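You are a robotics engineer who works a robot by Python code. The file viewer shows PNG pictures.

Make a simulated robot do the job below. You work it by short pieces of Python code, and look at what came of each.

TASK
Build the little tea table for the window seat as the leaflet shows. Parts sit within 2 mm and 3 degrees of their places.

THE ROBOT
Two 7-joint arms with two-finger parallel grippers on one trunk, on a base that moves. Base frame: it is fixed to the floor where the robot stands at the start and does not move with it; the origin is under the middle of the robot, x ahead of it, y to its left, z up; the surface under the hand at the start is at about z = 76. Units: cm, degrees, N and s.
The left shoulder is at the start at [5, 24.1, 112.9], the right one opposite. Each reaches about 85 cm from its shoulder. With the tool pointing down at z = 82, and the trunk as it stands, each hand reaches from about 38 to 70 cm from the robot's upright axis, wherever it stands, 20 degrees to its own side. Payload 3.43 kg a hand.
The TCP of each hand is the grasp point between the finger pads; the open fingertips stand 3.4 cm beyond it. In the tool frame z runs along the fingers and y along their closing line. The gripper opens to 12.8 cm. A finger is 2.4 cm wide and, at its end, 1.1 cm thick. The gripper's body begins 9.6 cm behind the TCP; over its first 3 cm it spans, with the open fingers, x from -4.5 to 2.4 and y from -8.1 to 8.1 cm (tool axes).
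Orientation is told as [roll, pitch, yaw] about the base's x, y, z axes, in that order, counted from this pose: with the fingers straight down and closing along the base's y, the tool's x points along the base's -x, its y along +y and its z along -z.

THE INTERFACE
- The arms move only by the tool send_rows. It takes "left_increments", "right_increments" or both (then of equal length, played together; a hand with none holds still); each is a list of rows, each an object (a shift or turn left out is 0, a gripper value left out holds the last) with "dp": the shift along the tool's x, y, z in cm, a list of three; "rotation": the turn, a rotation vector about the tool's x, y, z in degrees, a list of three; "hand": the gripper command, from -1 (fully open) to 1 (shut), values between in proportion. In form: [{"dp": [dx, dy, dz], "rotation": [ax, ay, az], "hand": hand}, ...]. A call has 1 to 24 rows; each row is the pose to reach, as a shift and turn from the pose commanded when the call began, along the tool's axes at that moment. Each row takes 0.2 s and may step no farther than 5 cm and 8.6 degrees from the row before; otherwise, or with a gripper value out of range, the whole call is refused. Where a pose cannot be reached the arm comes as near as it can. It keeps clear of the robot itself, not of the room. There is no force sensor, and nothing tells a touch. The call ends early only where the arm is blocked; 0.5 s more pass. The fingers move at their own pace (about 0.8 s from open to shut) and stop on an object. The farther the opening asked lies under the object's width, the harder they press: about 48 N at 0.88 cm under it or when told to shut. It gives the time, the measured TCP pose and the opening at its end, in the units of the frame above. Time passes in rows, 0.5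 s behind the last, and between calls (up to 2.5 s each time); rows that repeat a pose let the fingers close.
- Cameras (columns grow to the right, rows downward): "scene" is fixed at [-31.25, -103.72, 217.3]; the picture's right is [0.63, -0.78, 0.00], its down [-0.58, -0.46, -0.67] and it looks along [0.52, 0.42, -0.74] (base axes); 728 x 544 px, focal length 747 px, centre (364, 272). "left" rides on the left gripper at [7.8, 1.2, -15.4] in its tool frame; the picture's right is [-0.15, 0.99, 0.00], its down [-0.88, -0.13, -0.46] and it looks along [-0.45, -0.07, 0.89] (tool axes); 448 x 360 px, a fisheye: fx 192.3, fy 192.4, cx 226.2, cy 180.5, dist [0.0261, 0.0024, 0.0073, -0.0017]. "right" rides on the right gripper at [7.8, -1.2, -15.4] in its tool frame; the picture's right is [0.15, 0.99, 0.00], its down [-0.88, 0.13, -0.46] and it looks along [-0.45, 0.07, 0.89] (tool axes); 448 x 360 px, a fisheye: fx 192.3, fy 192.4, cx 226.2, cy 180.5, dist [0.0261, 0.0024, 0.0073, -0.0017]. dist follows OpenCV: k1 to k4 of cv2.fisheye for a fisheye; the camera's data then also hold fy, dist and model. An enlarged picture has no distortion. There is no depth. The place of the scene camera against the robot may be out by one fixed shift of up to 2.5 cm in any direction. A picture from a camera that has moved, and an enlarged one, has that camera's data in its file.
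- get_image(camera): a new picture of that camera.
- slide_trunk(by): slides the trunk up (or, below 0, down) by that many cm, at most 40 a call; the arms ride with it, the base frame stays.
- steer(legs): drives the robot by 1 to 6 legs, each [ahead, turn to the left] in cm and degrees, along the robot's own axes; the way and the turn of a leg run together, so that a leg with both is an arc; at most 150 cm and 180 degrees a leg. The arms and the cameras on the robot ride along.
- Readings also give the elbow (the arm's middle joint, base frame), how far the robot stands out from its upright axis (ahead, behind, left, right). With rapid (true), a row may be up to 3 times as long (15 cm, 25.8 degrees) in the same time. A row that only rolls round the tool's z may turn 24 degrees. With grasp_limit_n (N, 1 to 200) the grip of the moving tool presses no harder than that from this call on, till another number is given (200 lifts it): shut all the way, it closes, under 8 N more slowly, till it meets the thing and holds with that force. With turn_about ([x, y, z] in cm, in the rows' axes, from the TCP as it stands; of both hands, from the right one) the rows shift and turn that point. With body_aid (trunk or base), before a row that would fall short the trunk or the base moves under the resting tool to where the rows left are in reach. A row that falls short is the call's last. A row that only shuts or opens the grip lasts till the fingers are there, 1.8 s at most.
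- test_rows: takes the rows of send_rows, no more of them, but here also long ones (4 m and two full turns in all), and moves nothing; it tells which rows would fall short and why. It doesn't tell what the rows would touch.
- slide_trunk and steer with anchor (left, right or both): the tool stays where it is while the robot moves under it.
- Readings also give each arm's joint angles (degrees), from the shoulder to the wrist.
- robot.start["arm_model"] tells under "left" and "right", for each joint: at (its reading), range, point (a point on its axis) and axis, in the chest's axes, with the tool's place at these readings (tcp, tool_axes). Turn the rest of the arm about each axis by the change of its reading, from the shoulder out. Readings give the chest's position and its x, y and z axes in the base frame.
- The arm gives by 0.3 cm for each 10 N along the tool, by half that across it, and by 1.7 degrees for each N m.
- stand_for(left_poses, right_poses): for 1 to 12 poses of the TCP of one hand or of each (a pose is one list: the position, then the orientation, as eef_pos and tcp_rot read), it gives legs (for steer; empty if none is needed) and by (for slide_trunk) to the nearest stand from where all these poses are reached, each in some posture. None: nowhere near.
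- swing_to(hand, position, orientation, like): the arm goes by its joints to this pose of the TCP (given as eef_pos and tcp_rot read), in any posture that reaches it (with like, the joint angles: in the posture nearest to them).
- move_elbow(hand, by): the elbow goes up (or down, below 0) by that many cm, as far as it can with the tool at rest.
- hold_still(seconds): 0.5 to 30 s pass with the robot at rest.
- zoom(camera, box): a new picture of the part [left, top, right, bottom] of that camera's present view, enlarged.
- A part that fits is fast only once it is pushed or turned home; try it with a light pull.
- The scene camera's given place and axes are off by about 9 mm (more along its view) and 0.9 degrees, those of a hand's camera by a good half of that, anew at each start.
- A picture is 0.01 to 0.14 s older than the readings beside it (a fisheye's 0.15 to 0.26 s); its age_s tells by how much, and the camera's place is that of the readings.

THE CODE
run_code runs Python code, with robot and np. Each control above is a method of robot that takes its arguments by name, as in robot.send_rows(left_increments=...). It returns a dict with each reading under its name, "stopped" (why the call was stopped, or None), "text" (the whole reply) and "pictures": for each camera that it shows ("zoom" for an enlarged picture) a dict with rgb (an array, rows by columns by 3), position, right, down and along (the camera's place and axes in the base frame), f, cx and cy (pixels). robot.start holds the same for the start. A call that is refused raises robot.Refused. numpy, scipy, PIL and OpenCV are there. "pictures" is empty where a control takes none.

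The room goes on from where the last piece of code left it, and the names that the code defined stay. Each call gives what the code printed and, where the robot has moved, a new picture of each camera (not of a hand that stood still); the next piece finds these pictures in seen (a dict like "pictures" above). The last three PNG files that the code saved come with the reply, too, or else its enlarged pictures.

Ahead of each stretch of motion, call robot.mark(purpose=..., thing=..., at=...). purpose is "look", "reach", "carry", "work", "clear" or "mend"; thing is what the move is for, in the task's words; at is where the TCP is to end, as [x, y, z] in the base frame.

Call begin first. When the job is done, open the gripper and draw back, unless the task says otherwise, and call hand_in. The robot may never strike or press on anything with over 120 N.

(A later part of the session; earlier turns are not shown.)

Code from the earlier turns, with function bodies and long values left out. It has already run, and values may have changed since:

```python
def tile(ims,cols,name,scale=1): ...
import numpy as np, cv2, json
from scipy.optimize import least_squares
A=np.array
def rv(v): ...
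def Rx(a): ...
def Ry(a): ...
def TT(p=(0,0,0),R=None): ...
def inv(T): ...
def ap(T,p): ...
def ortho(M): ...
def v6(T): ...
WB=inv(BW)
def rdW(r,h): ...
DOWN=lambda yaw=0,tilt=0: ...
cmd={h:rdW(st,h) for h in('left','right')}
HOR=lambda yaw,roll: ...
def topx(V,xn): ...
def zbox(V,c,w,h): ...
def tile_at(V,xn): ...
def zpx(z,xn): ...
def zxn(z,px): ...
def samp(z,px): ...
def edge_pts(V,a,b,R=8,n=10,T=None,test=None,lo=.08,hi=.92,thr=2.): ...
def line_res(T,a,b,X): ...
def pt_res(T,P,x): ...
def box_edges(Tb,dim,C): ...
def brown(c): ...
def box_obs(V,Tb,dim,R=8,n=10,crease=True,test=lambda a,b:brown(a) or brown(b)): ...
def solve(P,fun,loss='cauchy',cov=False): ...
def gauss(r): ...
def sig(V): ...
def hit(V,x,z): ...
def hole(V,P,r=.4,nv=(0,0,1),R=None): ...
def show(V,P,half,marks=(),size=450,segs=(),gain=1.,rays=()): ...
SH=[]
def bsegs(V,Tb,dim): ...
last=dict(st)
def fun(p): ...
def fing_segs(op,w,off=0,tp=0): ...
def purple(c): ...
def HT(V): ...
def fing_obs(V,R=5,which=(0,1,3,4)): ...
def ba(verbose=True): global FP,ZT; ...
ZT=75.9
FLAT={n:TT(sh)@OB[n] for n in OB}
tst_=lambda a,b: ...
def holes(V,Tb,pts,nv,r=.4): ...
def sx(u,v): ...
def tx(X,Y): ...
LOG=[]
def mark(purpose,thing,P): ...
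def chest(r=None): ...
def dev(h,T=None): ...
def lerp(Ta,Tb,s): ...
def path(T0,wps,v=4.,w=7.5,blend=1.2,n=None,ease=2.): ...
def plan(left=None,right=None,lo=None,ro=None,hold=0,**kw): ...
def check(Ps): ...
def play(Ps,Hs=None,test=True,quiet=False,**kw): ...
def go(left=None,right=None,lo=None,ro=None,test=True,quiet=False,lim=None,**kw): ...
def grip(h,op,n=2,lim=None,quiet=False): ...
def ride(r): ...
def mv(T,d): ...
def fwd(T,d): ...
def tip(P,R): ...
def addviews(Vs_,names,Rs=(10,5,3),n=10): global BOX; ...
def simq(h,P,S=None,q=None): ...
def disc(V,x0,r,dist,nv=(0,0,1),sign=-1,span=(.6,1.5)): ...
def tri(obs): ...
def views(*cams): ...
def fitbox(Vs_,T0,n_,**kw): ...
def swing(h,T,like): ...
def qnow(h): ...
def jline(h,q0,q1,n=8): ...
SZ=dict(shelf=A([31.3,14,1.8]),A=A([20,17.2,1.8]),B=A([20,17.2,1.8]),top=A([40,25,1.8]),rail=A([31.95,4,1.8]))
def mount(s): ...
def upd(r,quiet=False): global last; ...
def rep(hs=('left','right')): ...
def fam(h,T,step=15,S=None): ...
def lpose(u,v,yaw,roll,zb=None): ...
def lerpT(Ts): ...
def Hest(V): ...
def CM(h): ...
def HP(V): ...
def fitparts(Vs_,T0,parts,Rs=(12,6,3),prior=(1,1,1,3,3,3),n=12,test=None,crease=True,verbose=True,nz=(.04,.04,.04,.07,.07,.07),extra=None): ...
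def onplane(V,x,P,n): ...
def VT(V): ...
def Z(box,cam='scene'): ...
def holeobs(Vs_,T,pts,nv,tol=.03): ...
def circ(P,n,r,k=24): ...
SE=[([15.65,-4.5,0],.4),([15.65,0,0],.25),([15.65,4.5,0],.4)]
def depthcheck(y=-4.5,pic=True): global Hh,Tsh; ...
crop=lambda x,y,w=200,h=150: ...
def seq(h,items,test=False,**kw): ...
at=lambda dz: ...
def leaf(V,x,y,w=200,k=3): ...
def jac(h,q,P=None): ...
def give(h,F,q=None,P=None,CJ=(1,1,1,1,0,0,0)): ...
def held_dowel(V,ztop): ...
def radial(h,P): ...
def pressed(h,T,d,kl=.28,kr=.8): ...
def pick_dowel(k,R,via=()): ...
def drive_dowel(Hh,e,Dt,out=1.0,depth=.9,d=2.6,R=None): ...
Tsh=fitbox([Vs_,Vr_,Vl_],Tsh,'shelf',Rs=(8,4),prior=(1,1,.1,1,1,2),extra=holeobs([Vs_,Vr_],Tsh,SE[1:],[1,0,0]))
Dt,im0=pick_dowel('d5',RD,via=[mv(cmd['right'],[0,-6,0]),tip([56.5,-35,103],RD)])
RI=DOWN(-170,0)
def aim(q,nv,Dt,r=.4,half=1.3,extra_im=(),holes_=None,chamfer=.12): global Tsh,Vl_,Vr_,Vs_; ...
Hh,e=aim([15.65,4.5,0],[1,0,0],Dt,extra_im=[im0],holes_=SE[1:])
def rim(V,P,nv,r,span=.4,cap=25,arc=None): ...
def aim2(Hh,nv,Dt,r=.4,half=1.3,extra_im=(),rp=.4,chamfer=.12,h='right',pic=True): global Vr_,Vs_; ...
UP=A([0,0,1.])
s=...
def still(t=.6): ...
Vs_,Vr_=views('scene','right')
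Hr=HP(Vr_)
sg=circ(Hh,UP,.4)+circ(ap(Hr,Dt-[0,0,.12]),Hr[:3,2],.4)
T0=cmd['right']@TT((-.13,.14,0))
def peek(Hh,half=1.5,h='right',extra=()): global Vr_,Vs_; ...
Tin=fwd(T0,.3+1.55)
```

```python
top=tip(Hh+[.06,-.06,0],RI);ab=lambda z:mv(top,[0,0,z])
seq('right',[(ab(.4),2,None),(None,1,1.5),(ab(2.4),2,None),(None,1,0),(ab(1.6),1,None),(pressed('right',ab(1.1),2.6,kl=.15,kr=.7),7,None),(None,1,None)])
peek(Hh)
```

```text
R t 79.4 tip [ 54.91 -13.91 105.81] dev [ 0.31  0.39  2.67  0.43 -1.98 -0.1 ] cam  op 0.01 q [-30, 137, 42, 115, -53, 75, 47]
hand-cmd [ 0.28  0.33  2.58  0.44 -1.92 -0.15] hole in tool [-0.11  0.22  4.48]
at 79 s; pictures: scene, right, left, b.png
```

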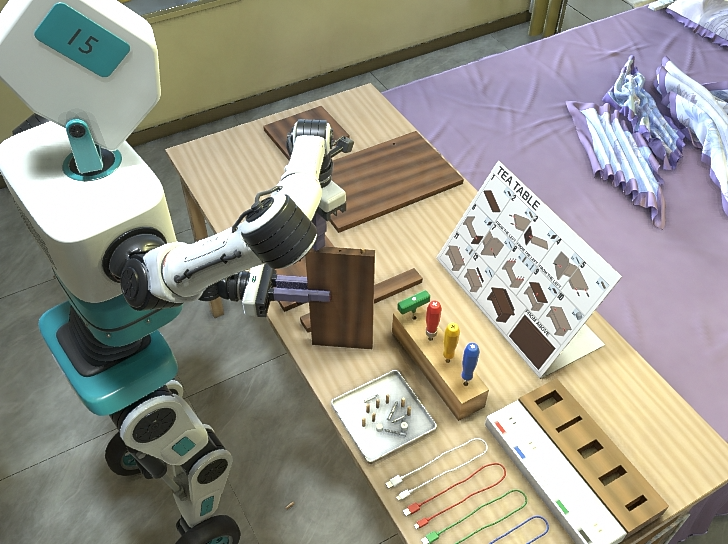

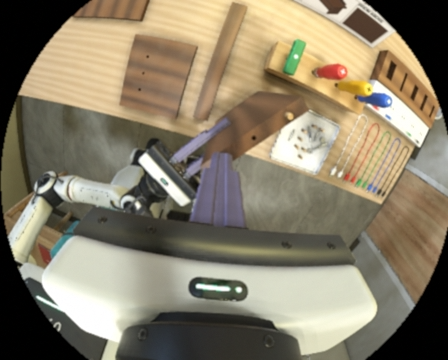

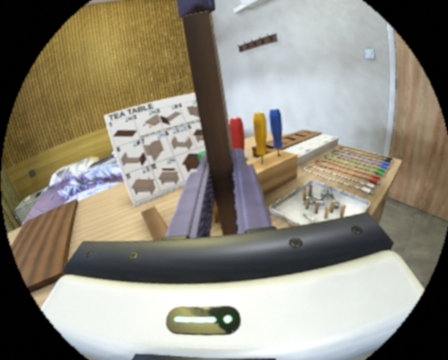

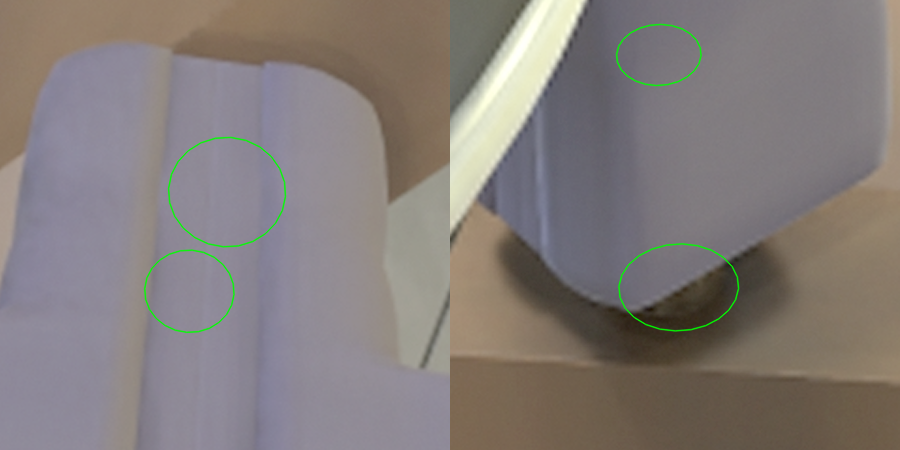

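```python
Tpark=tip([53,-33,113],DOWN(-140,0))
mark('clear','dowel',Tpark)
go(right=[(ab(2.5),1.5),ab(5),Tpark],hold=1)
Vs_,Vr_,Vl_=views('scene','right','left')
Tsh=fitbox([Vs_,Vl_],Tsh,'shelf',Rs=(6,3),prior=(1,1,.1,1,1,2),extra=holeobs([Vs_],Tsh,SE[1:2],[1,0,0]))
print(v6(inv(HP(Vl_))@Tsh))
def dowel_ims(V,Ps,nv=UP,out=1.0,size=400,half=1.2):
    return [show(V,P+A(nv)*out/2,half,size=size,segs=circ(P,nv,.4)+circ(P+A(nv)*out,nv,.28),gain=1.6) for P in Ps]
Ps=[ap(Tsh,[15.65,y,0]) for y in(4.5,-4.5)]
tile(dowel_ims(Vs_,Ps),2,'b.png')
```

```text
R t 81.8 tip [ 53. -33. 113.] dev [-0.11  0.03  0.05  0.35 -0.1   0.1 ] cam  op 0.01 q [-11, 102, 38, 111, -68, 109, -2]
holes []
fit [('scene', 34), ('left', 24)] in 50 med 0.3 pos [ 58.88 -16.42  91.66] d [-0.02 -0.02  0.    0.03 -0.04  0.04] sd [0.02 0.02 0.03 0.06 0.04 0.07] [ 0.01  0.01  0.04 -0.01 -0.   -0.08]
[ -2.87   0.01   5.61 -89.95  -0.54  -0.46]
at 82 s; pictures: scene, right, left, b.png
```

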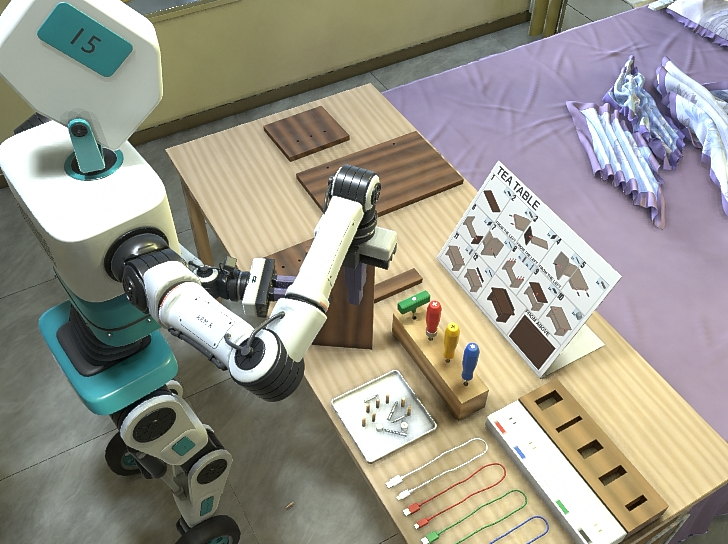

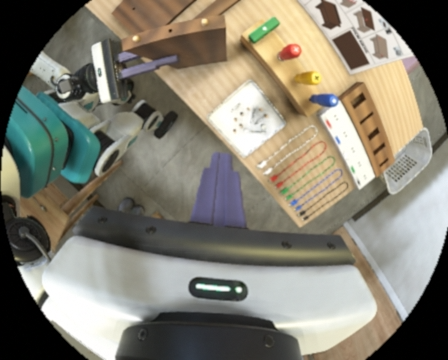

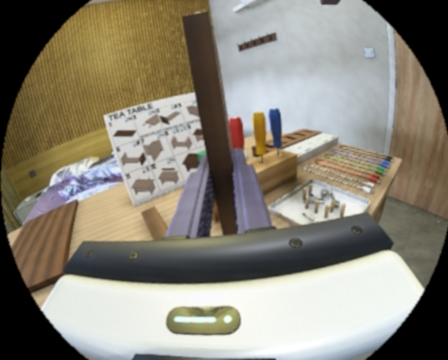

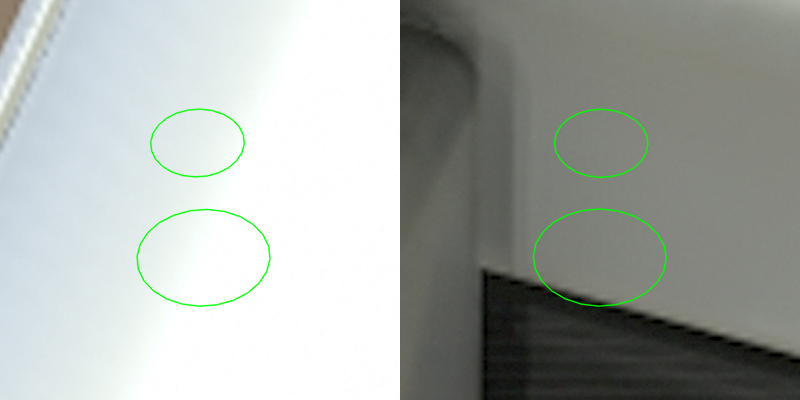

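```python
Tsh=fitbox([Vs_,Vl_,Vr_],Tsh,'shelf',Rs=(8,4),prior=(1,1,.1,1,1,2),extra=holeobs([Vr_],Tsh,SE[1:2],[1,0,0]))
Ps=[ap(Tsh,[15.65,y,0]) for y in(4.5,-4.5)]
tile(dowel_ims(Vr_,Ps),2,'b.png')
G_sh=TT((-2.9,0,5.63),Rx(-90))
TA=FLAT['A'];PA=ap(TA,[0,-3.2,.9]);yawA=np.degrees(np.arctan2(TA[1,0],TA[0,0]));print(PA,yawA)
TAh=lpose(PA[0],PA[1],yawA,-180,zb=ZT+1.8+1.0+.8)
w=[mv(cmd['left'],[0,1,7]),TT((53,12,103),HOR(-18,-70)),TT((60,38,100),HOR(-4,-160)),mv(TAh,[-3,-2,3]),TAh]
P=path(cmd['left'],w);print(len(P),check({'left':P}));print(simq('left',P)[::3].round(0))
print(fam('left',TAh,30).round(0))
```

```text
holes [('right', [15.65, 0.0, 0.0])]
fit [('scene', 34), ('left', 27), ('right', 56)] in 105 med 0.36 pos [ 58.86 -16.46  91.71] d [-0.02 -0.04  0.05 -0.01 -0.03  0.06] sd [0.02 0.04 0.05 0.06 0.05 0.08] [ 0.05  0.06  0.04  0.05  0.   -0.07] [ 0.15 -0.01 -0.01  0.14  0.24  0.14]
[87.05 53.57 77.74] 1.2982778557397117
33 ['every row is in reach']
[[  20.    3.  -81.   98.  -60.  -42. -102.   16.   24.  -29.   26.]
 [  22.    7.  -79.  113.  -49.  -47. -106.   17.   26.  -29.   30.]
 [   7.   14.  -66.  122.  -53.  -40.  -91.   10.   30.  -30.   22.]
 [  -5.   19.  -54.  131.  -51.  -35.  -76.    4.   33.  -30.   13.]
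 [ -10.   27.  -45.  138.  -46.  -34.  -54.    2.   37.  -28.    6.]
 [ -15.   32.  -33.  136.  -47.  -27.  -23.   -0.   40.  -26.    8.]
 [ -18.   35.  -22.  133.  -48.  -21.    6.   -1.   41.  -25.   11.]
 [ -19.   38.  -12.  129.  -44.  -17.   31.   -1.   43.  -24.   15.]
 [ -17.   40.   -6.  122.  -33.  -14.   48.    0.   44.  -23.   22.]
 [   3.   42.  -14.   99.  -47.   -8.   78.    8.   44.  -23.   45.]
 [  23.   32.  -14.   67.  -29.    8.   63.   17.   40.  -24.   55.]]
[[  30.   20.    3.   50.  122.  -23. -108.   21.   35.  -24.   42.]
 [  76.    4.  140.   50.    1.  -67. -141.   35.   28.   -9.    7.]
 [  67.   -4.  113.   50.   22.  -65. -127.   33.   24.  -13.   19.]
 [  54.   -5.   85.   50.   43.  -58. -115.   30.   23.  -18.   18.]
 [  42.   -1.   57.   50.   65.  -47. -106.   27.   25.  -22.   22.]
 [  34.    8.   30.   50.   89.  -35. -101.   24.   29.  -24.   31.]
 [  30.   20.    3.   50.  -58.   23.   72.   21.   35.  -24.   43.]
 [  33.   32.  -25.   50.    2.   16.   37.   21.   40.  -21.   48.]
 [  43.   41.  -59.   50.   60.   23.    4.   23.   43.  -17.   48.]
 [  60.   44.  -97.   50.   93.   36.   -2.   25.   44.  -12.   48.]
 [  75.   38. -134.   50.  116.   48.    3.   29.   42.   -8.   13.]
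 [  67.   -4.  113.   50. -158.   65.   53.   33.   24.  -13.    6.]
 [  54.   -5.   85.   50. -137.   58.   65.   30.   23.  -18.   18.]
 [  42.   -1.   57.   50. -115.   47.   74.   27.   25.  -22.   22.]
 [  34.    8.   30.   50.  -91.   35.   79.   24.   29.  -24.   31.]]
at 82 s; pictures: scene, b.png
```

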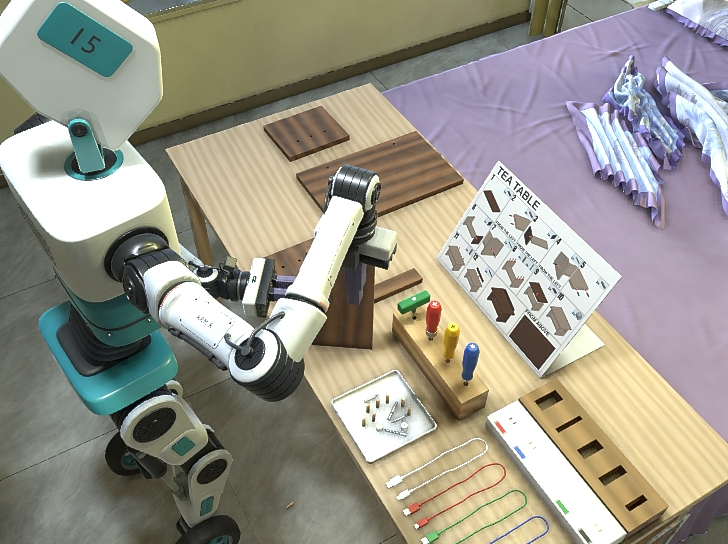

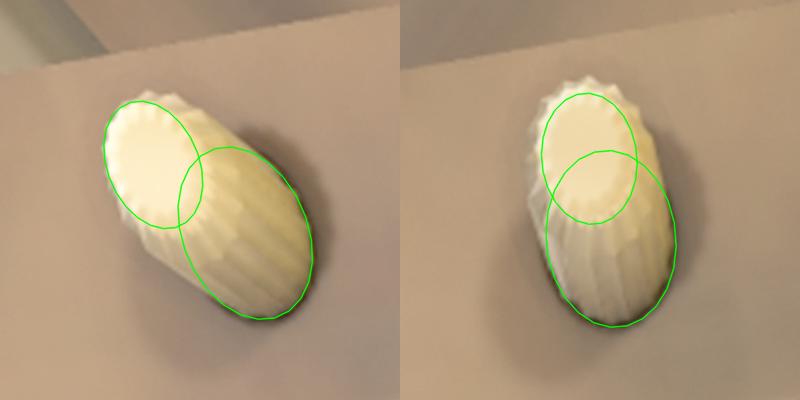

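```python
mark('carry','shelf board',mv(TAh,[0,0,-1.8]))
go(left=[w[0],w[1],w[2],w[3],(TAh,2)],hold=3,w=8)
Vs_,Vl_=views('scene','left');Hl=HP(Vl_)
TA=fitbox([Vs_,Vl_],TA,'A',Rs=(8,4),prior=(.3,.3,.02,.02,.02,.5))
Tsh=fitbox([Vs_,Vl_],Hl@G_sh,'shelf',Rs=(12,6,3));print(v6(inv(HP(Vl_))@Tsh),dev('left',HP(Vl_)))
def pins(Tsh,TA,sx_=1):
    D=[ap(Tsh,[16.65*sx_,y,0]) for y in(4.5,-4.5)];D.sort(key=lambda p:p[0]);Hs=[ap(TA,[x,-3.2,.9]) for x in(-4.5,4.5)];Hs.sort(key=lambda p:p[0]);return A(D),A(Hs)
D,Hs=pins(Tsh,TA);print('hole - dowel tip',Hs-D,Tsh[:3,0])
sg=sum([circ(d,UP,.28)+circ(h_,UP,.4) for d,h_ in zip(D,Hs)],[])
tile([show(Vs_,Hs.mean(0)+[0,0,1],8,size=700,segs=sg+bsegs(Vs_,Tsh,SZ['shelf']),gain=1.5),show(Vl_,Hs.mean(0)+[-2,0,1],5,size=700,segs=sg+bsegs(Vl_,Tsh,SZ['shelf']),gain=1.5)],2,'b.png')
```

```text
L t 90.7 tip [84.82 53.52 92.3 ] dev [-0.03  0.06 -0.14  0.   -0.    0.2 ] cam  op 1.77 q [31, 27, -14, 51, -25, 17, 54]
fit [('scene', 44), ('left', 30)] in 74 med 0.26 pos [86.98 56.74 76.85] d [ 0.01 -0.03  0.01  0.01 -0.01 -0.08] sd [0.02 0.02 0.02 0.02 0.02 0.07] [ 0.07 -0.07 -0.01  0.04  0.08 -0.08]
fit [('scene', 58), ('left', 24)] in 82 med 0.34 pos [87.05 53.5  95.09] d [ 0.03 -0.08 -0.04  0.02 -0.63 -0.05] sd [0.04 0.08 0.06 0.06 0.04 0.06] [ 0.05 -0.08  0.01  0.04  0.01 -0.12]
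[ -2.9   -0.     5.65 -89.99  -0.6   -0.41] [-0.01 -0.08 -0.12 -0.06 -0.07  0.15]
hole - dowel tip [[-0.21  0.04 -0.64]
 [-0.2   0.   -0.75]] [ 0.01  0.   -1.  ]
at 91 s; pictures: scene, left, b.png
```

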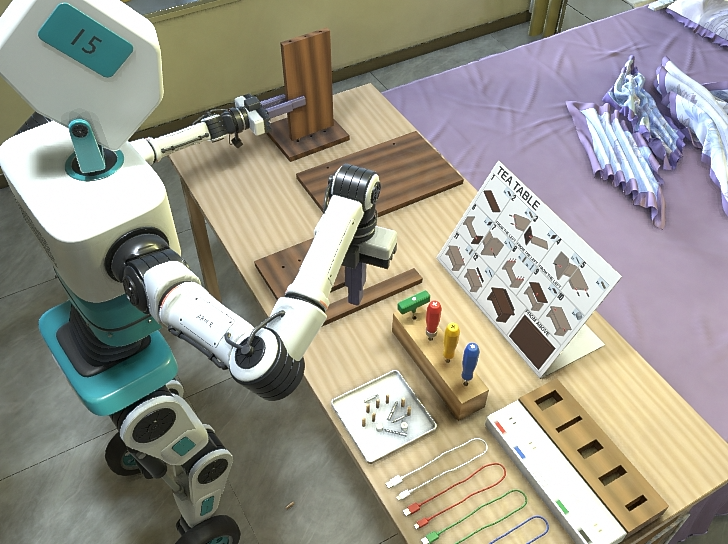

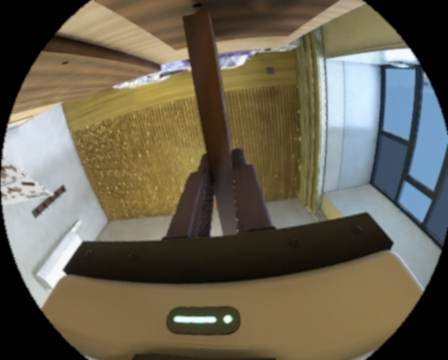

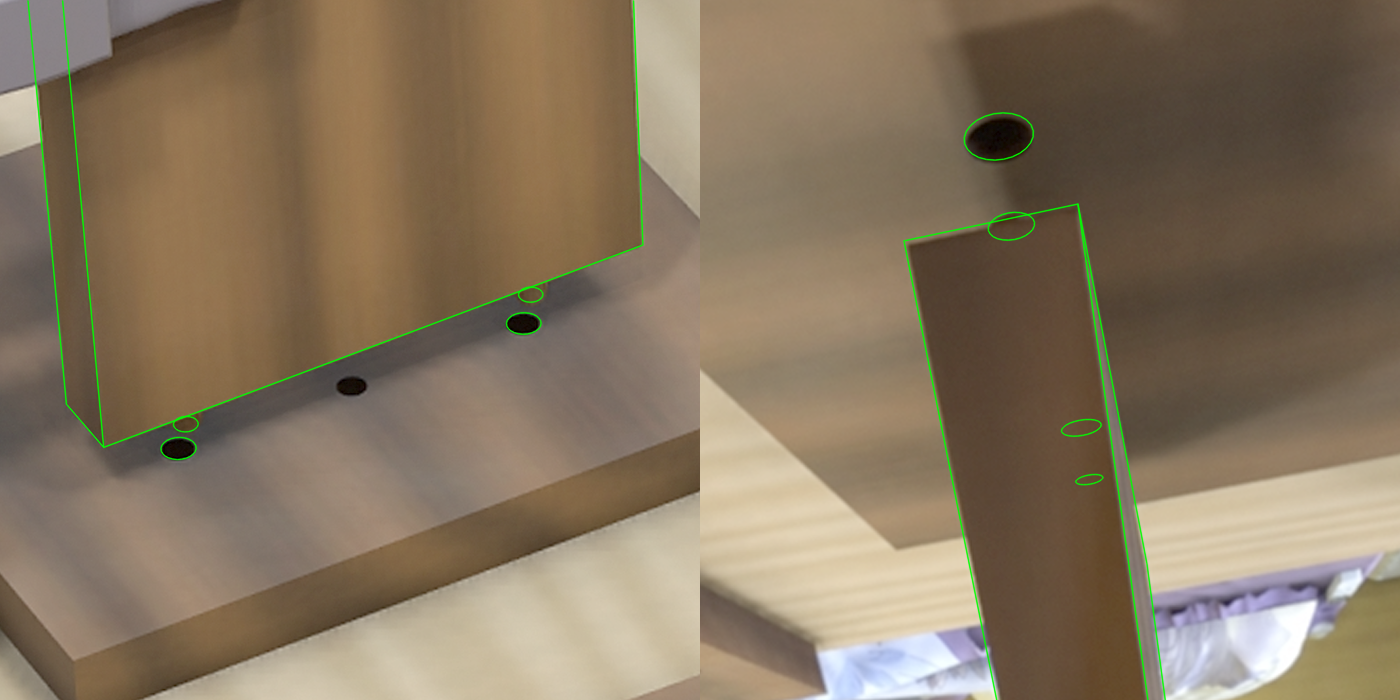

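```python
def shelf_on(TA,Tsh,gap):
    """shelf pose with its lower end gap above the side's face"""
    s=np.sign(Tsh[2,0]);x=A([0,0,s]);y=TA[:3,0]*np.sign(TA[:3,0]@Tsh[:3,1])
    return TT(ap(TA,[0,-3.2,.9])+[0,0,15.65+gap],np.c_[x,y,np.cross(x,y)])
Tc=shelf_on(TA,Tsh,1.0)@inv(Tsh)@cmd['left']     # dowel tips just at the face
mark('work','shelf board',mv(Tc,[0,0,-1]))
seq('left',[(mv(Tc,[0,0,.3]),2,None),(mv(Tc,[0,0,-.7]),4,None),(None,2,None)])
def joint_state(n='A',sx_=1,cams=('scene','left'),pic=True):
    global Tsh,TA,VV
    VV=views(*cams);Vl=VV[1]
    TA=fitbox(VV,TA,n,Rs=(8,4),prior=(.3,.3,.05,.2,.2,.5));Tsh=fitbox(VV,Tsh,'shelf',Rs=(12,6,3))
    D,Hs=pins(Tsh,TA,sx_);print('hole - dowel tip',Hs-D,'axis',Tsh[:3,0],'in hand',v6(inv(HP(Vl))@Tsh),'dev',dev('left',HP(Vl)))
    sg=bsegs(VV[0],TA,SZ[n])+bsegs(VV[0],Tsh,SZ['shelf'])
    if pic:tile([show(VV[0],Hs.mean(0),11,size=600,segs=sg,gain=1.5)],1,'b.png')
Tsh=shelf_on(TA,Tsh,.5);joint_state()
```

```text
L t 92.4 tip [84.78 53.56 90.94] dev [-0.07  0.09  0.42 -0.04 -0.32  0.02] cam  op 1.77 q [31, 27, -14, 48, -25, 19, 54]
fit [('scene', 47), ('left', 33)] in 79 med 0.35 pos [87.04 56.73 76.89] d [ 0.06 -0.01  0.04  0.07 -0.08 -0.29] sd [0.03 0.06 0.05 0.07 0.06 0.09] [ 0.12 -0.09 -0.03  0.08  0.04 -0.04]
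fit [('scene', 33), ('left', 11)] in 21 med 2.36 pos [87.05 53.54 93.9 ] d [-0.  0.  0.  0. -0. -0.] sd [0.04 0.05 0.12 0.19 0.17 0.14] [ 0.  0.  0. -0. -0.  0.]
hole - dowel tip [[ 0.04  0.02  0.53]
 [ 0.04 -0.03  0.55]] axis [ 0.  0. -1.] in hand [ -2.53  -0.15   5.73 -90.1   -0.35  -0.11] dev [-0.08  0.07  0.41 -0.09 -0.42  0.04]
at 92 s; pictures: scene, left, b.png
```

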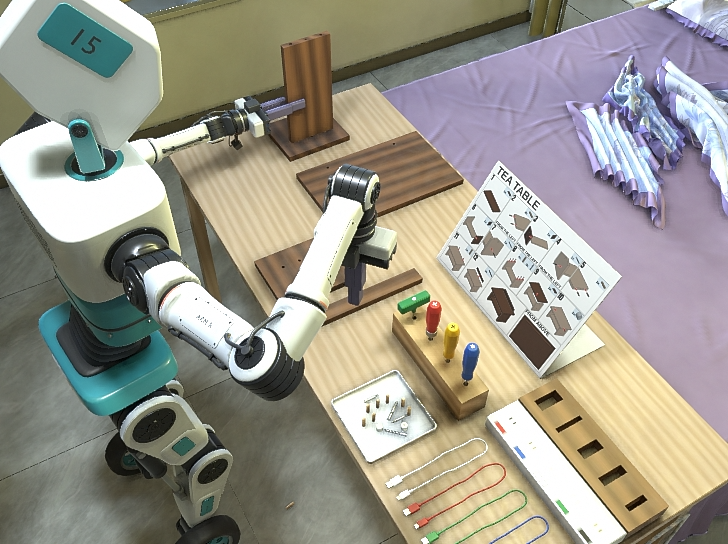

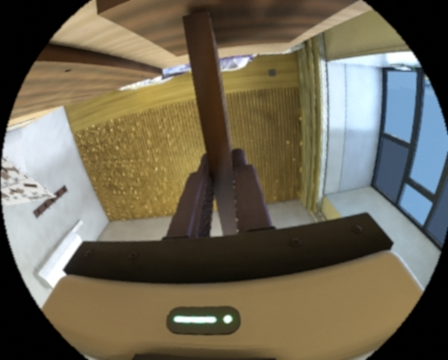

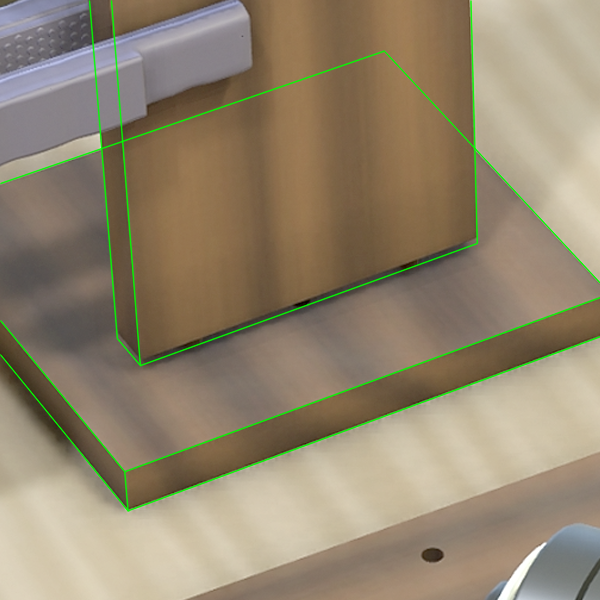

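```python
s='''
def solve(P,fun,loss='cauchy',cov=False):
    ks=list(P);sz=np.cumsum([0]+[np.size(P[k]) for k in ks]);x0=np.concatenate([np.ravel(P[k]) for k in ks]).astype(float)
    un=lambda x:{k:x[sz[i]:sz[i+1]] for i,k in enumerate(ks)}
    s=least_squares(lambda x:np.concatenate([np.ravel(r) for r in fun(un(x0+x))]),np.zeros(len(x0)),loss=loss,f_scale=1.5,max_nfev=80,x_scale=.1)
    return un(x0+s.x),un(np.sqrt(np.abs(np.diag(np.linalg.pinv(s.jac.T@s.jac))))),s.fun
'''
open('lib.py','a').write(s);exec(s)
G_sh=TT((-2.9,0,5.65),rv([-89.99,-0.6,-0.41]))
Tsh=HP(VV[1])@G_sh;joint_state()
```

```text
fit [('scene', 48), ('left', 33)] in 80 med 0.33 pos [87.04 56.72 76.9 ] d [-0.   -0.01  0.01 -0.   -0.   -0.01] sd [0.03 0.05 0.04 0.06 0.06 0.09] [ 0.11 -0.1  -0.04  0.09  0.04 -0.04]
fit [('scene', 51), ('left', 16)] in 67 med 0.32 pos [87.04 53.64 94.12] d [ 0.07 -0.05 -0.14  0.03  0.04 -0.08] sd [0.03 0.05 0.04 0.07 0.05 0.07] [ 0.01 -0.04  0.04  0.06 -0.01  0.02]
hole - dowel tip [[-0.04 -0.11  0.33]
 [-0.04 -0.13  0.3 ]] axis [ 0.01  0.   -1.  ] in hand [ -2.77  -0.01   5.68 -89.97  -0.57  -0.36] dev [-0.04  0.04  0.41 -0.07 -0.42 -0.02]
at 92 s; pictures: b.png
```

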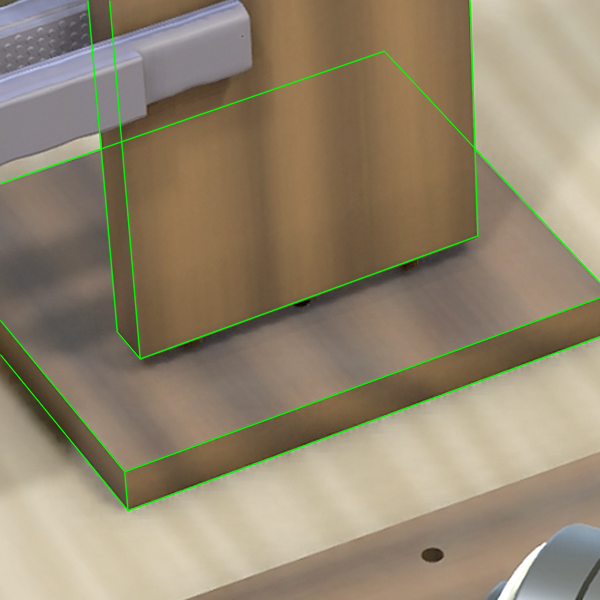

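```python
D,Hs=pins(Tsh,TA);SH.clear()
tile([show(VV[0],h_+[0,0,.3],1.2,size=450,segs=circ(h_,UP,.4),gain=2.2) for h_ in Hs]+[show(VV[0],Hs.mean(0)+[0,0,.3],1.2,size=450,segs=circ(Hs.mean(0),UP,.35),gain=2.2),show(VV[1],Hs[0]+[-2.5,0,.5],2,size=450,segs=bsegs(VV[1],Tsh,SZ['shelf'])+[(ap(TA,[-10,-3.2+s,.9]),ap(TA,[10,-3.2+s,.9])) for s in(-.9,.9)],gain=2.2)],4,'b.png')
```

```text
at 92 s; pictures: b.png
```

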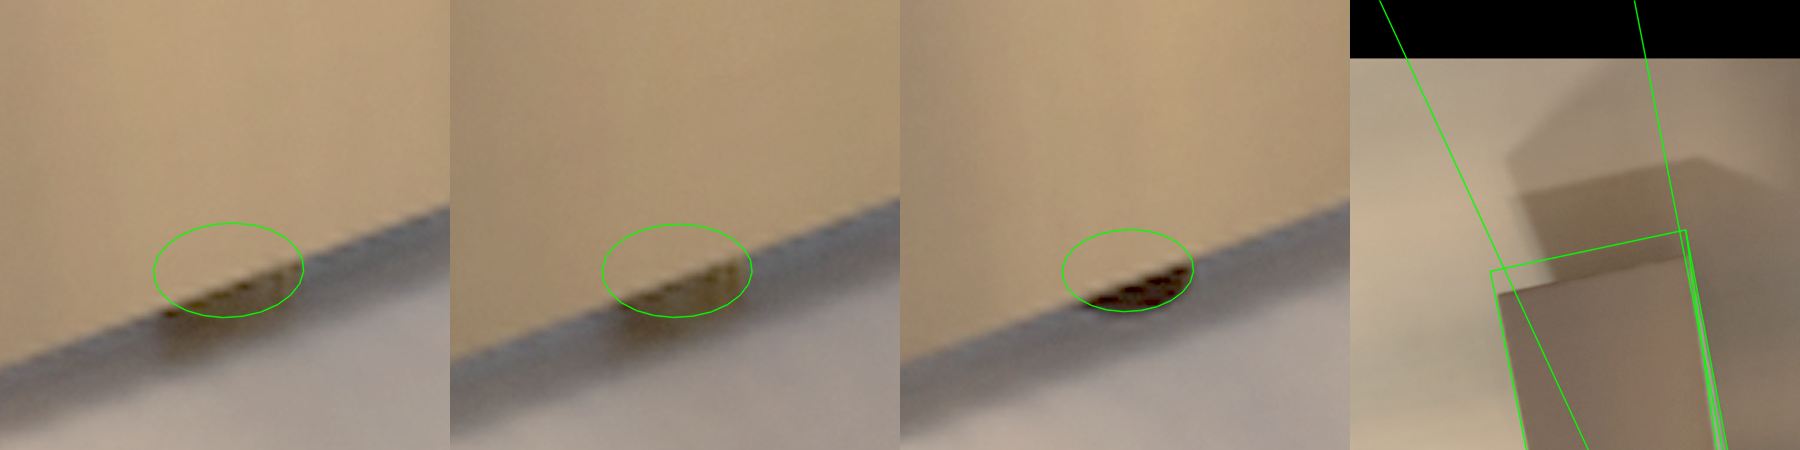

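```python
piv=Hs.mean(0)
def about(T,P,rot): return TT(P)@TT((0,0,0),rv(rot))@TT(-A(P))@T
T1=about(mv(Tc,[0,0,-1.5]),piv,[0,1.0,0])
seq('left',[(T1,4,None),(None,2,None)])
Tsh=rdW(last,'left')@G_sh;joint_state()
```

```text
L t 93.7 tip [85.   53.56 90.17] dev [-0.13  0.08  0.85  0.09 -1.   -0.08] cam  op 1.77 q [32, 27, -14, 47, -25, 19, 54]
fit [('scene', 46), ('left', 34)] in 79 med 0.27 pos [87.07 56.77 76.86] d [ 0.03  0.05 -0.04  0.04 -0.   -0.02] sd [0.03 0.06 0.05 0.07 0.05 0.07] [ 0.05 -0.08 -0.02  0.04 -0.02 -0.06]
fit [('scene', 50), ('left', 17)] in 67 med 0.21 pos [87.14 53.64 93.97] d [-0.02 -0.04  0.01 -0.02 -0.08 -0.01] sd [0.02 0.04 0.03 0.07 0.05 0.06] [-0.   -0.02  0.04  0.03 -0.02  0.  ]
hole - dowel tip [[-0.03 -0.1   0.42]
 [-0.03 -0.11  0.43]] axis [ 0.  0. -1.] in hand [ -2.91  -0.01   5.66 -89.99  -0.64  -0.43] dev [-0.16  0.05  0.86  0.05 -1.04 -0.08]
at 94 s; pictures: scene, left, b.png
```

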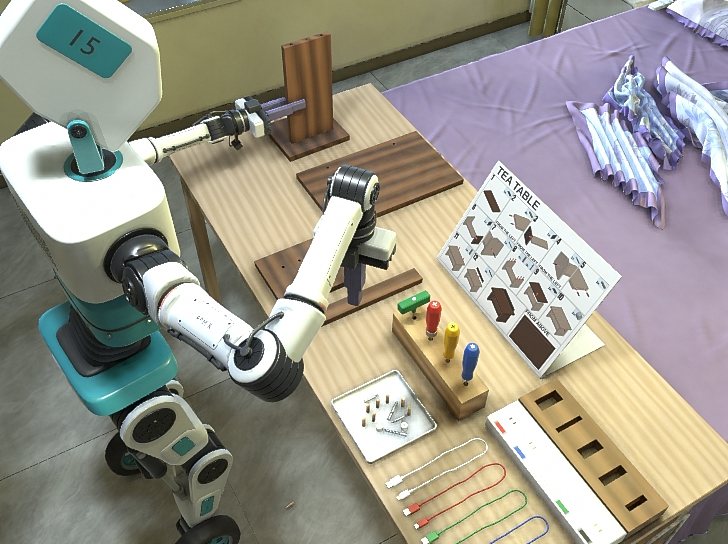

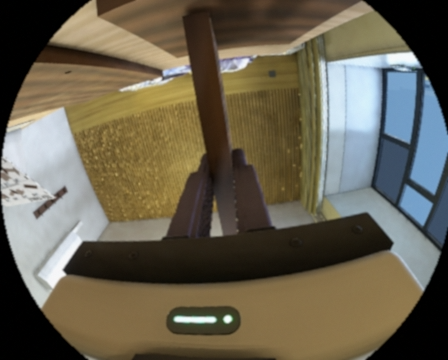

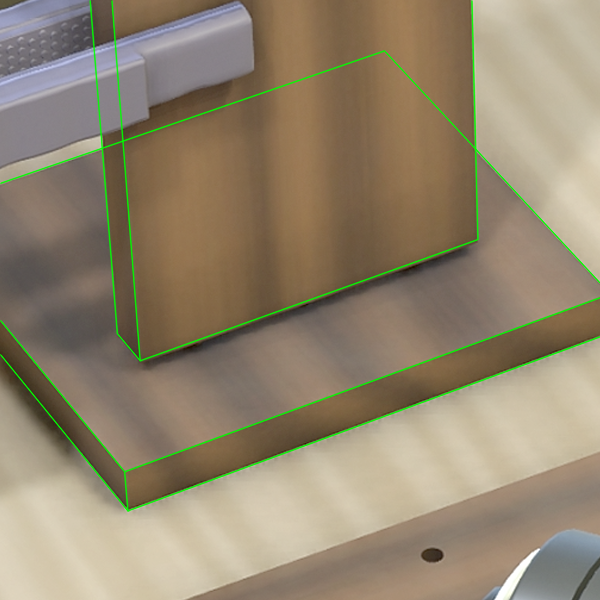

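```python
T1=about(mv(Tc,[0.1,0,-2.5]),piv,[0,1.9,0])
seq('left',[(T1,4,None),(None,2,None)])
Tsh=rdW(last,'left')@G_sh;joint_state()
```

```text
L t 95.0 tip [85.26 53.56 89.2 ] dev [-0.23 -0.04  1.56  0.07 -1.8  -0.08] cam  op 1.77 q [33, 26, -14, 45, -25, 20, 53]
fit [('scene', 44), ('left', 36)] in 80 med 0.27 pos [87.22 56.74 76.88] d [ 0.16 -0.03  0.03 -0.   -0.03  0.03] sd [0.02 0.03 0.02 0.06 0.05 0.07] [ 0.03 -0.01 -0.03  0.03  0.02  0.01]
fit [('scene', 51), ('left', 22)] in 72 med 0.19 pos [87.31 53.53 93.78] d [-0.02 -0.03  0.04  0.01 -0.01  0.04] sd [0.02 0.04 0.03 0.07 0.05 0.06] [-0.01 -0.    0.02  0.01 -0.02 -0.01]
hole - dowel tip [[ 0.01 -0.03  0.62]
 [ 0.01 -0.04  0.67]] axis [-0.  0. -1.] in hand [ -2.94  -0.     5.63 -89.99  -0.58  -0.36] dev [-0.23 -0.07  1.56  0.07 -1.85 -0.04]
at 95 s; pictures: scene, b.png
```

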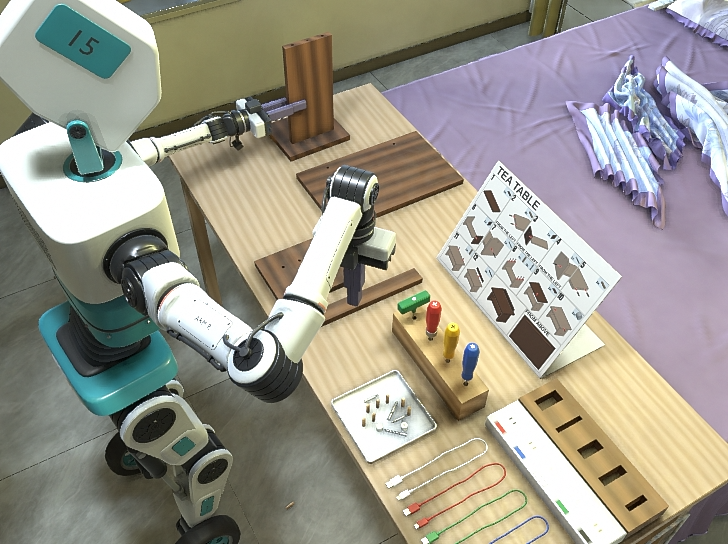

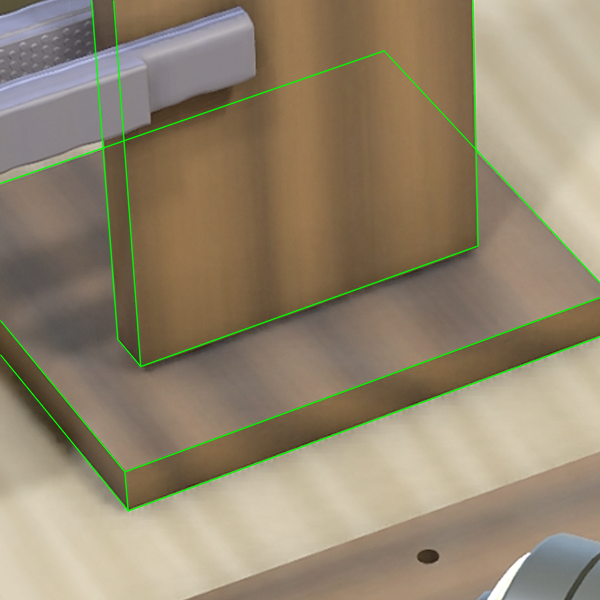

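```python
def ctilt(l):
    Tc=WB@TT(l['chest position'],ortho(A(l['chest axes']).T));return np.degrees([Tc[0,2],Tc[1,2]])
np.set_printoptions(precision=3)
for l,c in LOG:
    if l['time_s'] in(35.3,38.9,44.4,79.4,81.8,90.7,93.7,95.0):print(l['time_s'],ctilt(l))
np.set_printoptions(precision=2)
```

```text
35.3 [-0.006 -0.001]
38.9 [-0.1    0.028]
44.4 [-0.09   0.024]
79.4 [-0.193  0.066]
81.8 [-0.003 -0.   ]
90.7 [0.035 0.024]
93.7 [-0.08  -0.036]
95.0 [-0.162 -0.075]
at 95 s; pictures: none, as the robot has not moved
```

```python
T1=about(mv(Tc,[0.15,0,-3.7]),piv,[0,3.0,0])
seq('left',[(T1,5,None),(None,2,None)]);print(ctilt(last))
Tsh=rdW(last,'left')@G_sh;joint_state()
```

```text
L t 96.5 tip [85.47 53.56 88.04] dev [-0.28  0.05  2.58  0.08 -2.9  -0.08] cam  op 1.77 q [34, 26, -14, 43, -25, 21, 52]
[-0.27 -0.14]
fit [('scene', 45), ('left', 36)] in 80 med 0.25 pos [87.34 56.73 76.89] d [ 0.11 -0.    0.   -0.01  0.08 -0.01] sd [0.03 0.05 0.05 0.06 0.05 0.07] [ 0.07 -0.06 -0.07  0.04 -0.01  0.01]
fit [('scene', 51), ('left', 24)] in 72 med 0.23 pos [87.43 53.57 93.6 ] d [-0.06 -0.08 -0.05 -0.01 -0.08  0.  ] sd [0.02 0.04 0.03 0.07 0.05 0.06] [-0.01 -0.02  0.03  0.03 -0.01  0.  ]
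hole - dowel tip [[-0.01 -0.07  0.82]
 [-0.01 -0.08  0.84]] axis [-0.  0. -1.] in hand [ -2.87  -0.01   5.59 -90.    -0.69  -0.46] dev [-0.28 -0.02  2.56  0.04 -2.89 -0.09]
at 97 s; pictures: scene, b.png
```

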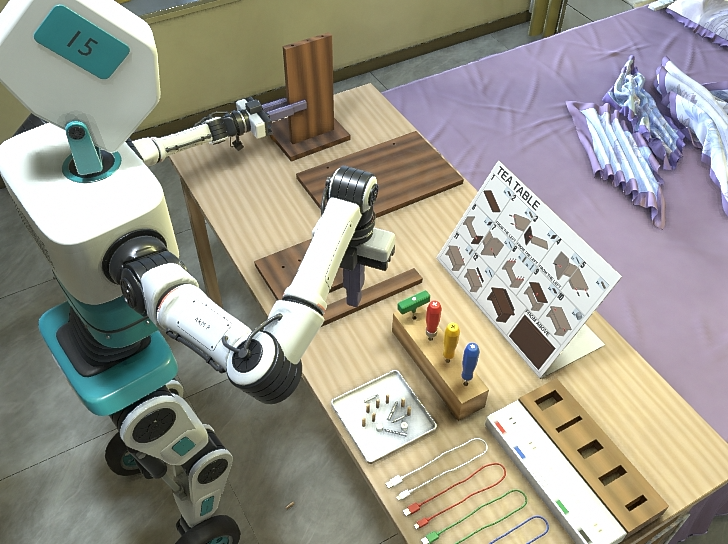

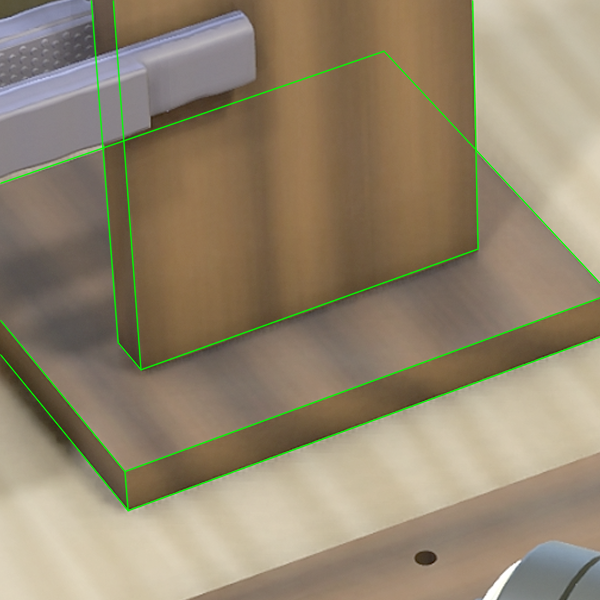

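```python
D,Hs=pins(Tsh,TA);SH.clear();Td=shelf_on(TA,Tsh,0)
c1=ap(Td,[15.65,7*np.sign(-Td[0,1]),0])
tile([show(VV[0],c1,2,size=500,gain=2),show(VV[0],c1,2,size=500,segs=bsegs(VV[0],Td,SZ['shelf']),gain=2),show(VV[1],c1+[0,0,.5],2,size=500,segs=bsegs(VV[1],Td,SZ['shelf']),gain=2.2)],3,'b.png')
```

```text
at 97 s; pictures: b.png
```

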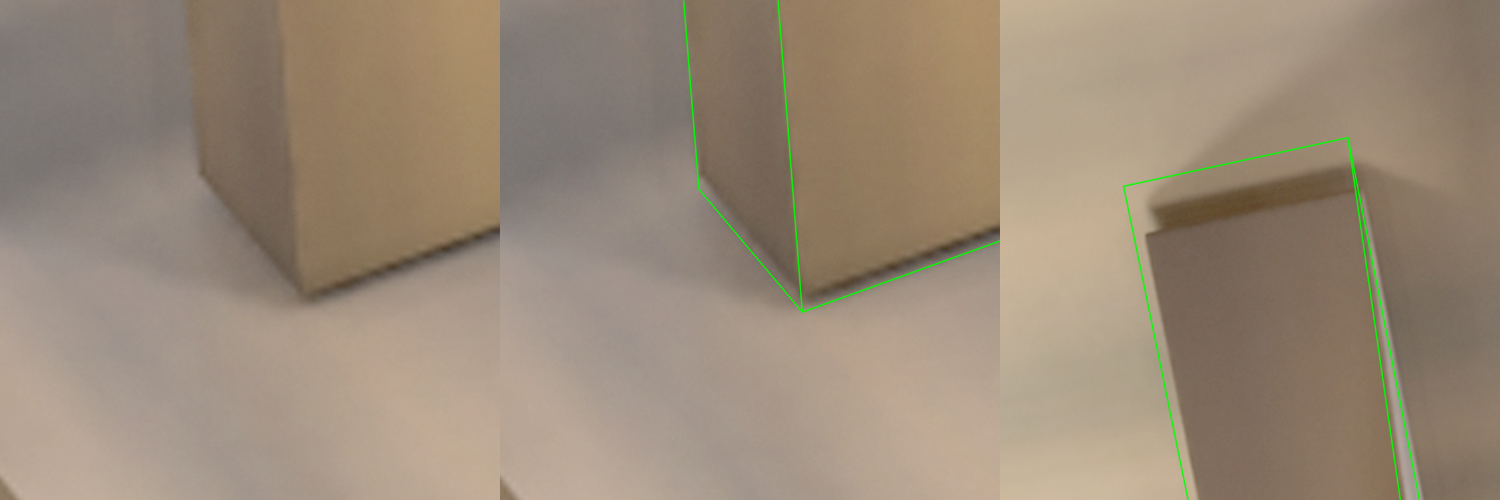

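```python
Tl=mv(Tc,[0.3,0,-.8])
mark('work','side board',mv(Tl,[0,0,2]))
seq('left',[(Tl,4,None),(mv(Tl,[0,0,2]),4,None),(None,1,None)])
G_A=inv(shelf_on(TA,Tsh,0))@TA     # side A in the shelf's frame when home
VV=views('scene','left')
Tsh=fitbox(VV,HP(VV[1])@G_sh,'shelf');TA=fitbox(VV,Tsh@G_A,'A');print(v6(inv(Tsh@G_A)@TA),v6(inv(HP(VV[1]))@Tsh))
np.set_printoptions(precision=0)
for P in([55,-16.5,117],[57,4,119],[57,20,117],[57,20,121]):
    Q=fam('right',tip(P,DOWN(-90,0)),5);Q=Q[Q[:,5]>0]
    for m in(Q[:,1]<90,Q[:,1]>90):
        if m.any():print(P,Q[m][Q[m][:,10].argmax()])
np.set_printoptions(precision=2)
```

```text
L t 98.8 tip [85.08 53.56 92.84] dev [ 0.2   0.12 -0.11 -0.32  0.43  0.32] cam  op 1.77 q [32, 29, -16, 52, -26, 15, 59]
fit [('scene', 50), ('left', 20)] in 69 med 0.24 pos [87.45 53.74 95.49] d [-0.04 -0.03 -0.1   0.01 -0.11 -0.1 ] sd [0.02 0.04 0.03 0.07 0.05 0.07] [ 0.   -0.02  0.01  0.06 -0.    0.02]
fit [('scene', 38), ('left', 35)] in 73 med 0.22 pos [87.25 56.76 78.79] d [-0.02 -0.1  -0.15 -0.14 -0.01 -0.04] sd [0.09 0.18 0.15 0.07 0.06 0.08] [ 0.13 -0.08 -0.1   0.06  0.04 -0.02]
[-0.03 -0.1  -0.15 -0.14 -0.   -0.04] [ -2.93   0.06   5.7  -89.95  -0.74  -0.5 ]
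[55, -16.5, 117] [ 151.   49. -124.  107.  -51.   95.  -34.   16.  -47.   18.   19.]
[55, -16.5, 117] [-29. 131.  56. 107. -51.  95. -34.  16. -47.  18.  16.]
[57, 4, 119] [ 143.   13. -119.   84.  -38.   88.  -27.   24.  -30.   24.   27.]
[57, 20, 117] [119. -12. -90.  51. -63. 103. -16.  31. -16.  15.  11.]
[57, 20, 121] [124. -16. -90.  41. -61. 107. -21.  29. -14.  16.   7.]
at 99 s; pictures: scene, right, left
```

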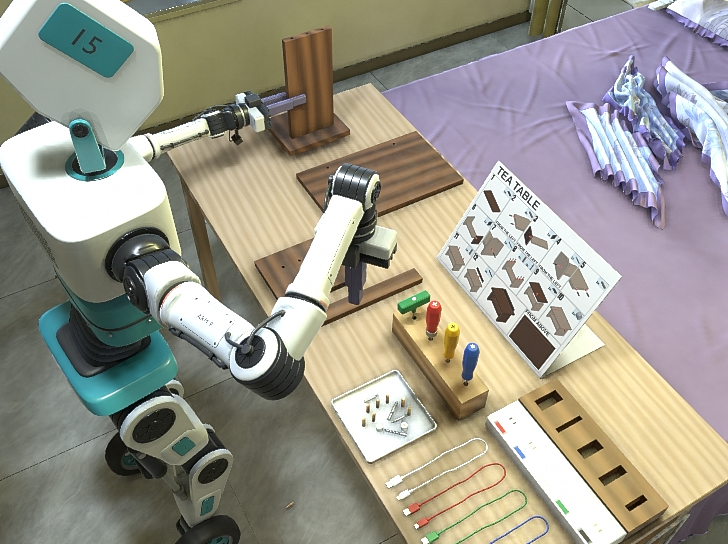

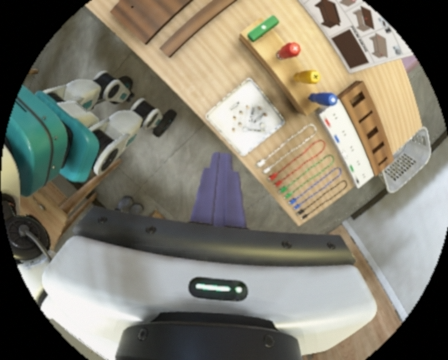

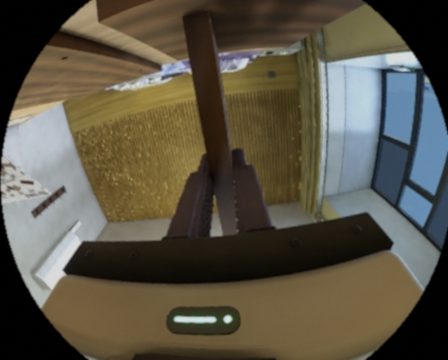

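```python
ZB=ZT+1.8
Tt=lpose(60,5.5,-25,0,ZB-.12)
w=[mv(cmd['left'],[-6,-3,7]),TT((66,38,102),HOR(-5,-120)),TT((58,17,102),HOR(-18,-35)),mv(Tt,[0,0,3.5]),(Tt,1.2)]
mark('carry','side board on the shelf',Tt)
go(left=w,hold=2,w=7)
VV=views('scene','left','right')
Tsh=fitbox(VV,HP(VV[1])@G_sh,'shelf');TA=fitbox(VV,Tsh@G_A,'A');print(v6(inv(Tsh@G_A)@TA),v6(inv(HP(VV[1]))@Tsh),Tsh[:3,0])
tile([show(VV[0],TA[:3,3],14,size=600,segs=bsegs(VV[0],TA,SZ['A'])),show(VV[1],ap(Tsh,[15.65,6,0]),3,size=600,gain=2)],2,'b.png')
```

```text
Traceback (most recent call last):
  File "code60", line 6, in <module>
    go(left=w,hold=2,w=7)
    ~~^^^^^^^^^^^^^^^^^^^
RuntimeError: ["left hand would fall short: row 21, 22, 23, 24 (row 21: the arm would meet the robot's body; short by 0.1 cm and 40.0 degrees; another posture of the arm reaches the last pose; with body_aid the robot looks for a place from which the rows are in reach)"]
at 99 s; pictures: scene
```

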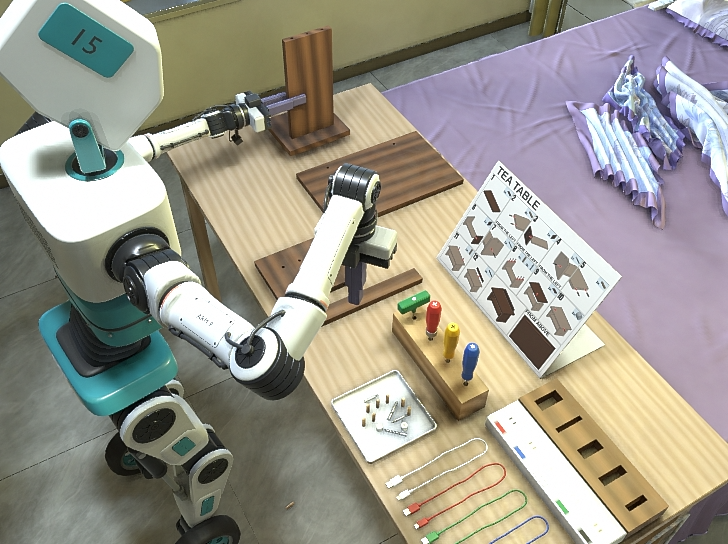

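```python
print(simq('left',path(cmd['left'],w,w=7))[::3].round(0))
C=cmd['left'];var={
'a':[mv(C,[-4,-2,4]),TT((60,38,100),HOR(-4,-160)),TT((56,18,102),HOR(-16,-60)),mv(Tt,[0,0,3.5]),(Tt,1.2)],
'b':[mv(C,[-4,-2,4]),TT((64,42,99),HOR(4,-170)),TT((56,22,102),HOR(-8,-70)),mv(Tt,[0,0,3.5]),(Tt,1.2)],
'c':[mv(C,[-4,-2,4]),TT((64,42,99),HOR(12,-170)),TT((58,22,102),HOR(0,-70)),mv(Tt,[0,0,3.5]),(Tt,1.2)],
'd':[mv(C,[-4,-2,4]),TT((64,42,100),Ry(10)@HOR(4,-170)),TT((56,22,102),HOR(-8,-70)),mv(Tt,[0,0,3.5]),(Tt,1.2)],
'e':[mv(C,[-4,-2,4]),TT((64,42,100),Ry(-10)@HOR(4,-170)),TT((56,22,102),HOR(-8,-70)),mv(Tt,[0,0,3.5]),(Tt,1.2)]}
for k,x in var.items():
    P=path(C,x,w=7.5);print(k,len(P),check({'left':P})[0][:200])
```

```text
[[ 30.  31. -18.  57. -21.  12.  56.  20.  40. -22.  54.]
 [ 21.  50. -29.  88. -56. -10. 105.  14.  47. -19.  56.]
 [ 22.  59. -42. 100. -57. -22.  93.  13.  50. -15.  44.]
 [ 19.  63. -44. 110. -53. -29.  69.  11.  51. -14.  34.]
 [ 14.  62. -42. 119. -50. -32.  41.  10.  51. -15.  25.]
 [ 14.  59. -47. 123. -53. -36.  18.  10.  50. -16.  21.]
 [ 15.  56. -52. 127. -54. -39.  -7.  11.  49. -18.  17.]
 [ 17.  52. -58. 130. -52. -42. -34.  12.  48. -19.  14.]
 [ 20.  47. -65. 132. -49. -46. -62.  13.  46. -21.  12.]
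 [ 20.  40. -71. 130. -53. -47. -85.  14.  43. -23.  14.]
 [ 19.  36. -74. 127. -57. -46. -98.  14.  41. -25.  17.]
 [ 17.  35. -74. 123. -62. -44. -94.  13.  40. -25.  21.]]
a 34 left hand would fall short: row 22, 23, 24 (row 22: the arm would meet the robot's body; short by 0.1 cm and 41.0 degrees; another posture of the arm reaches the last pose; with body_aid the robot loo
b 34 left hand would fall short: row 22, 23, 24 (row 22: the arm would meet the robot's body; short by 0.1 cm and 40.0 degrees; another posture of the arm reaches the last pose; with body_aid the robot loo
c 34 left hand would fall short: row 22, 23, 24 (row 22: the arm would meet the robot's body; short by 0.1 cm and 40.0 degrees; another posture of the arm reaches the last pose; with body_aid the robot loo
d 34 left hand would fall short: row 22, 23, 24 (row 22: the arm would meet the robot's body; short by 0.1 cm and 40.0 degrees; another posture of the arm reaches the last pose; with body_aid the robot loo
e 34 left hand would fall short: row 22, 23, 24 (row 22: the arm would meet the robot's body; short by 0.1 cm and 40.0 degrees; another posture of the arm reaches the last pose; with body_aid the robot loo
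at 99 s; pictures: scene
```

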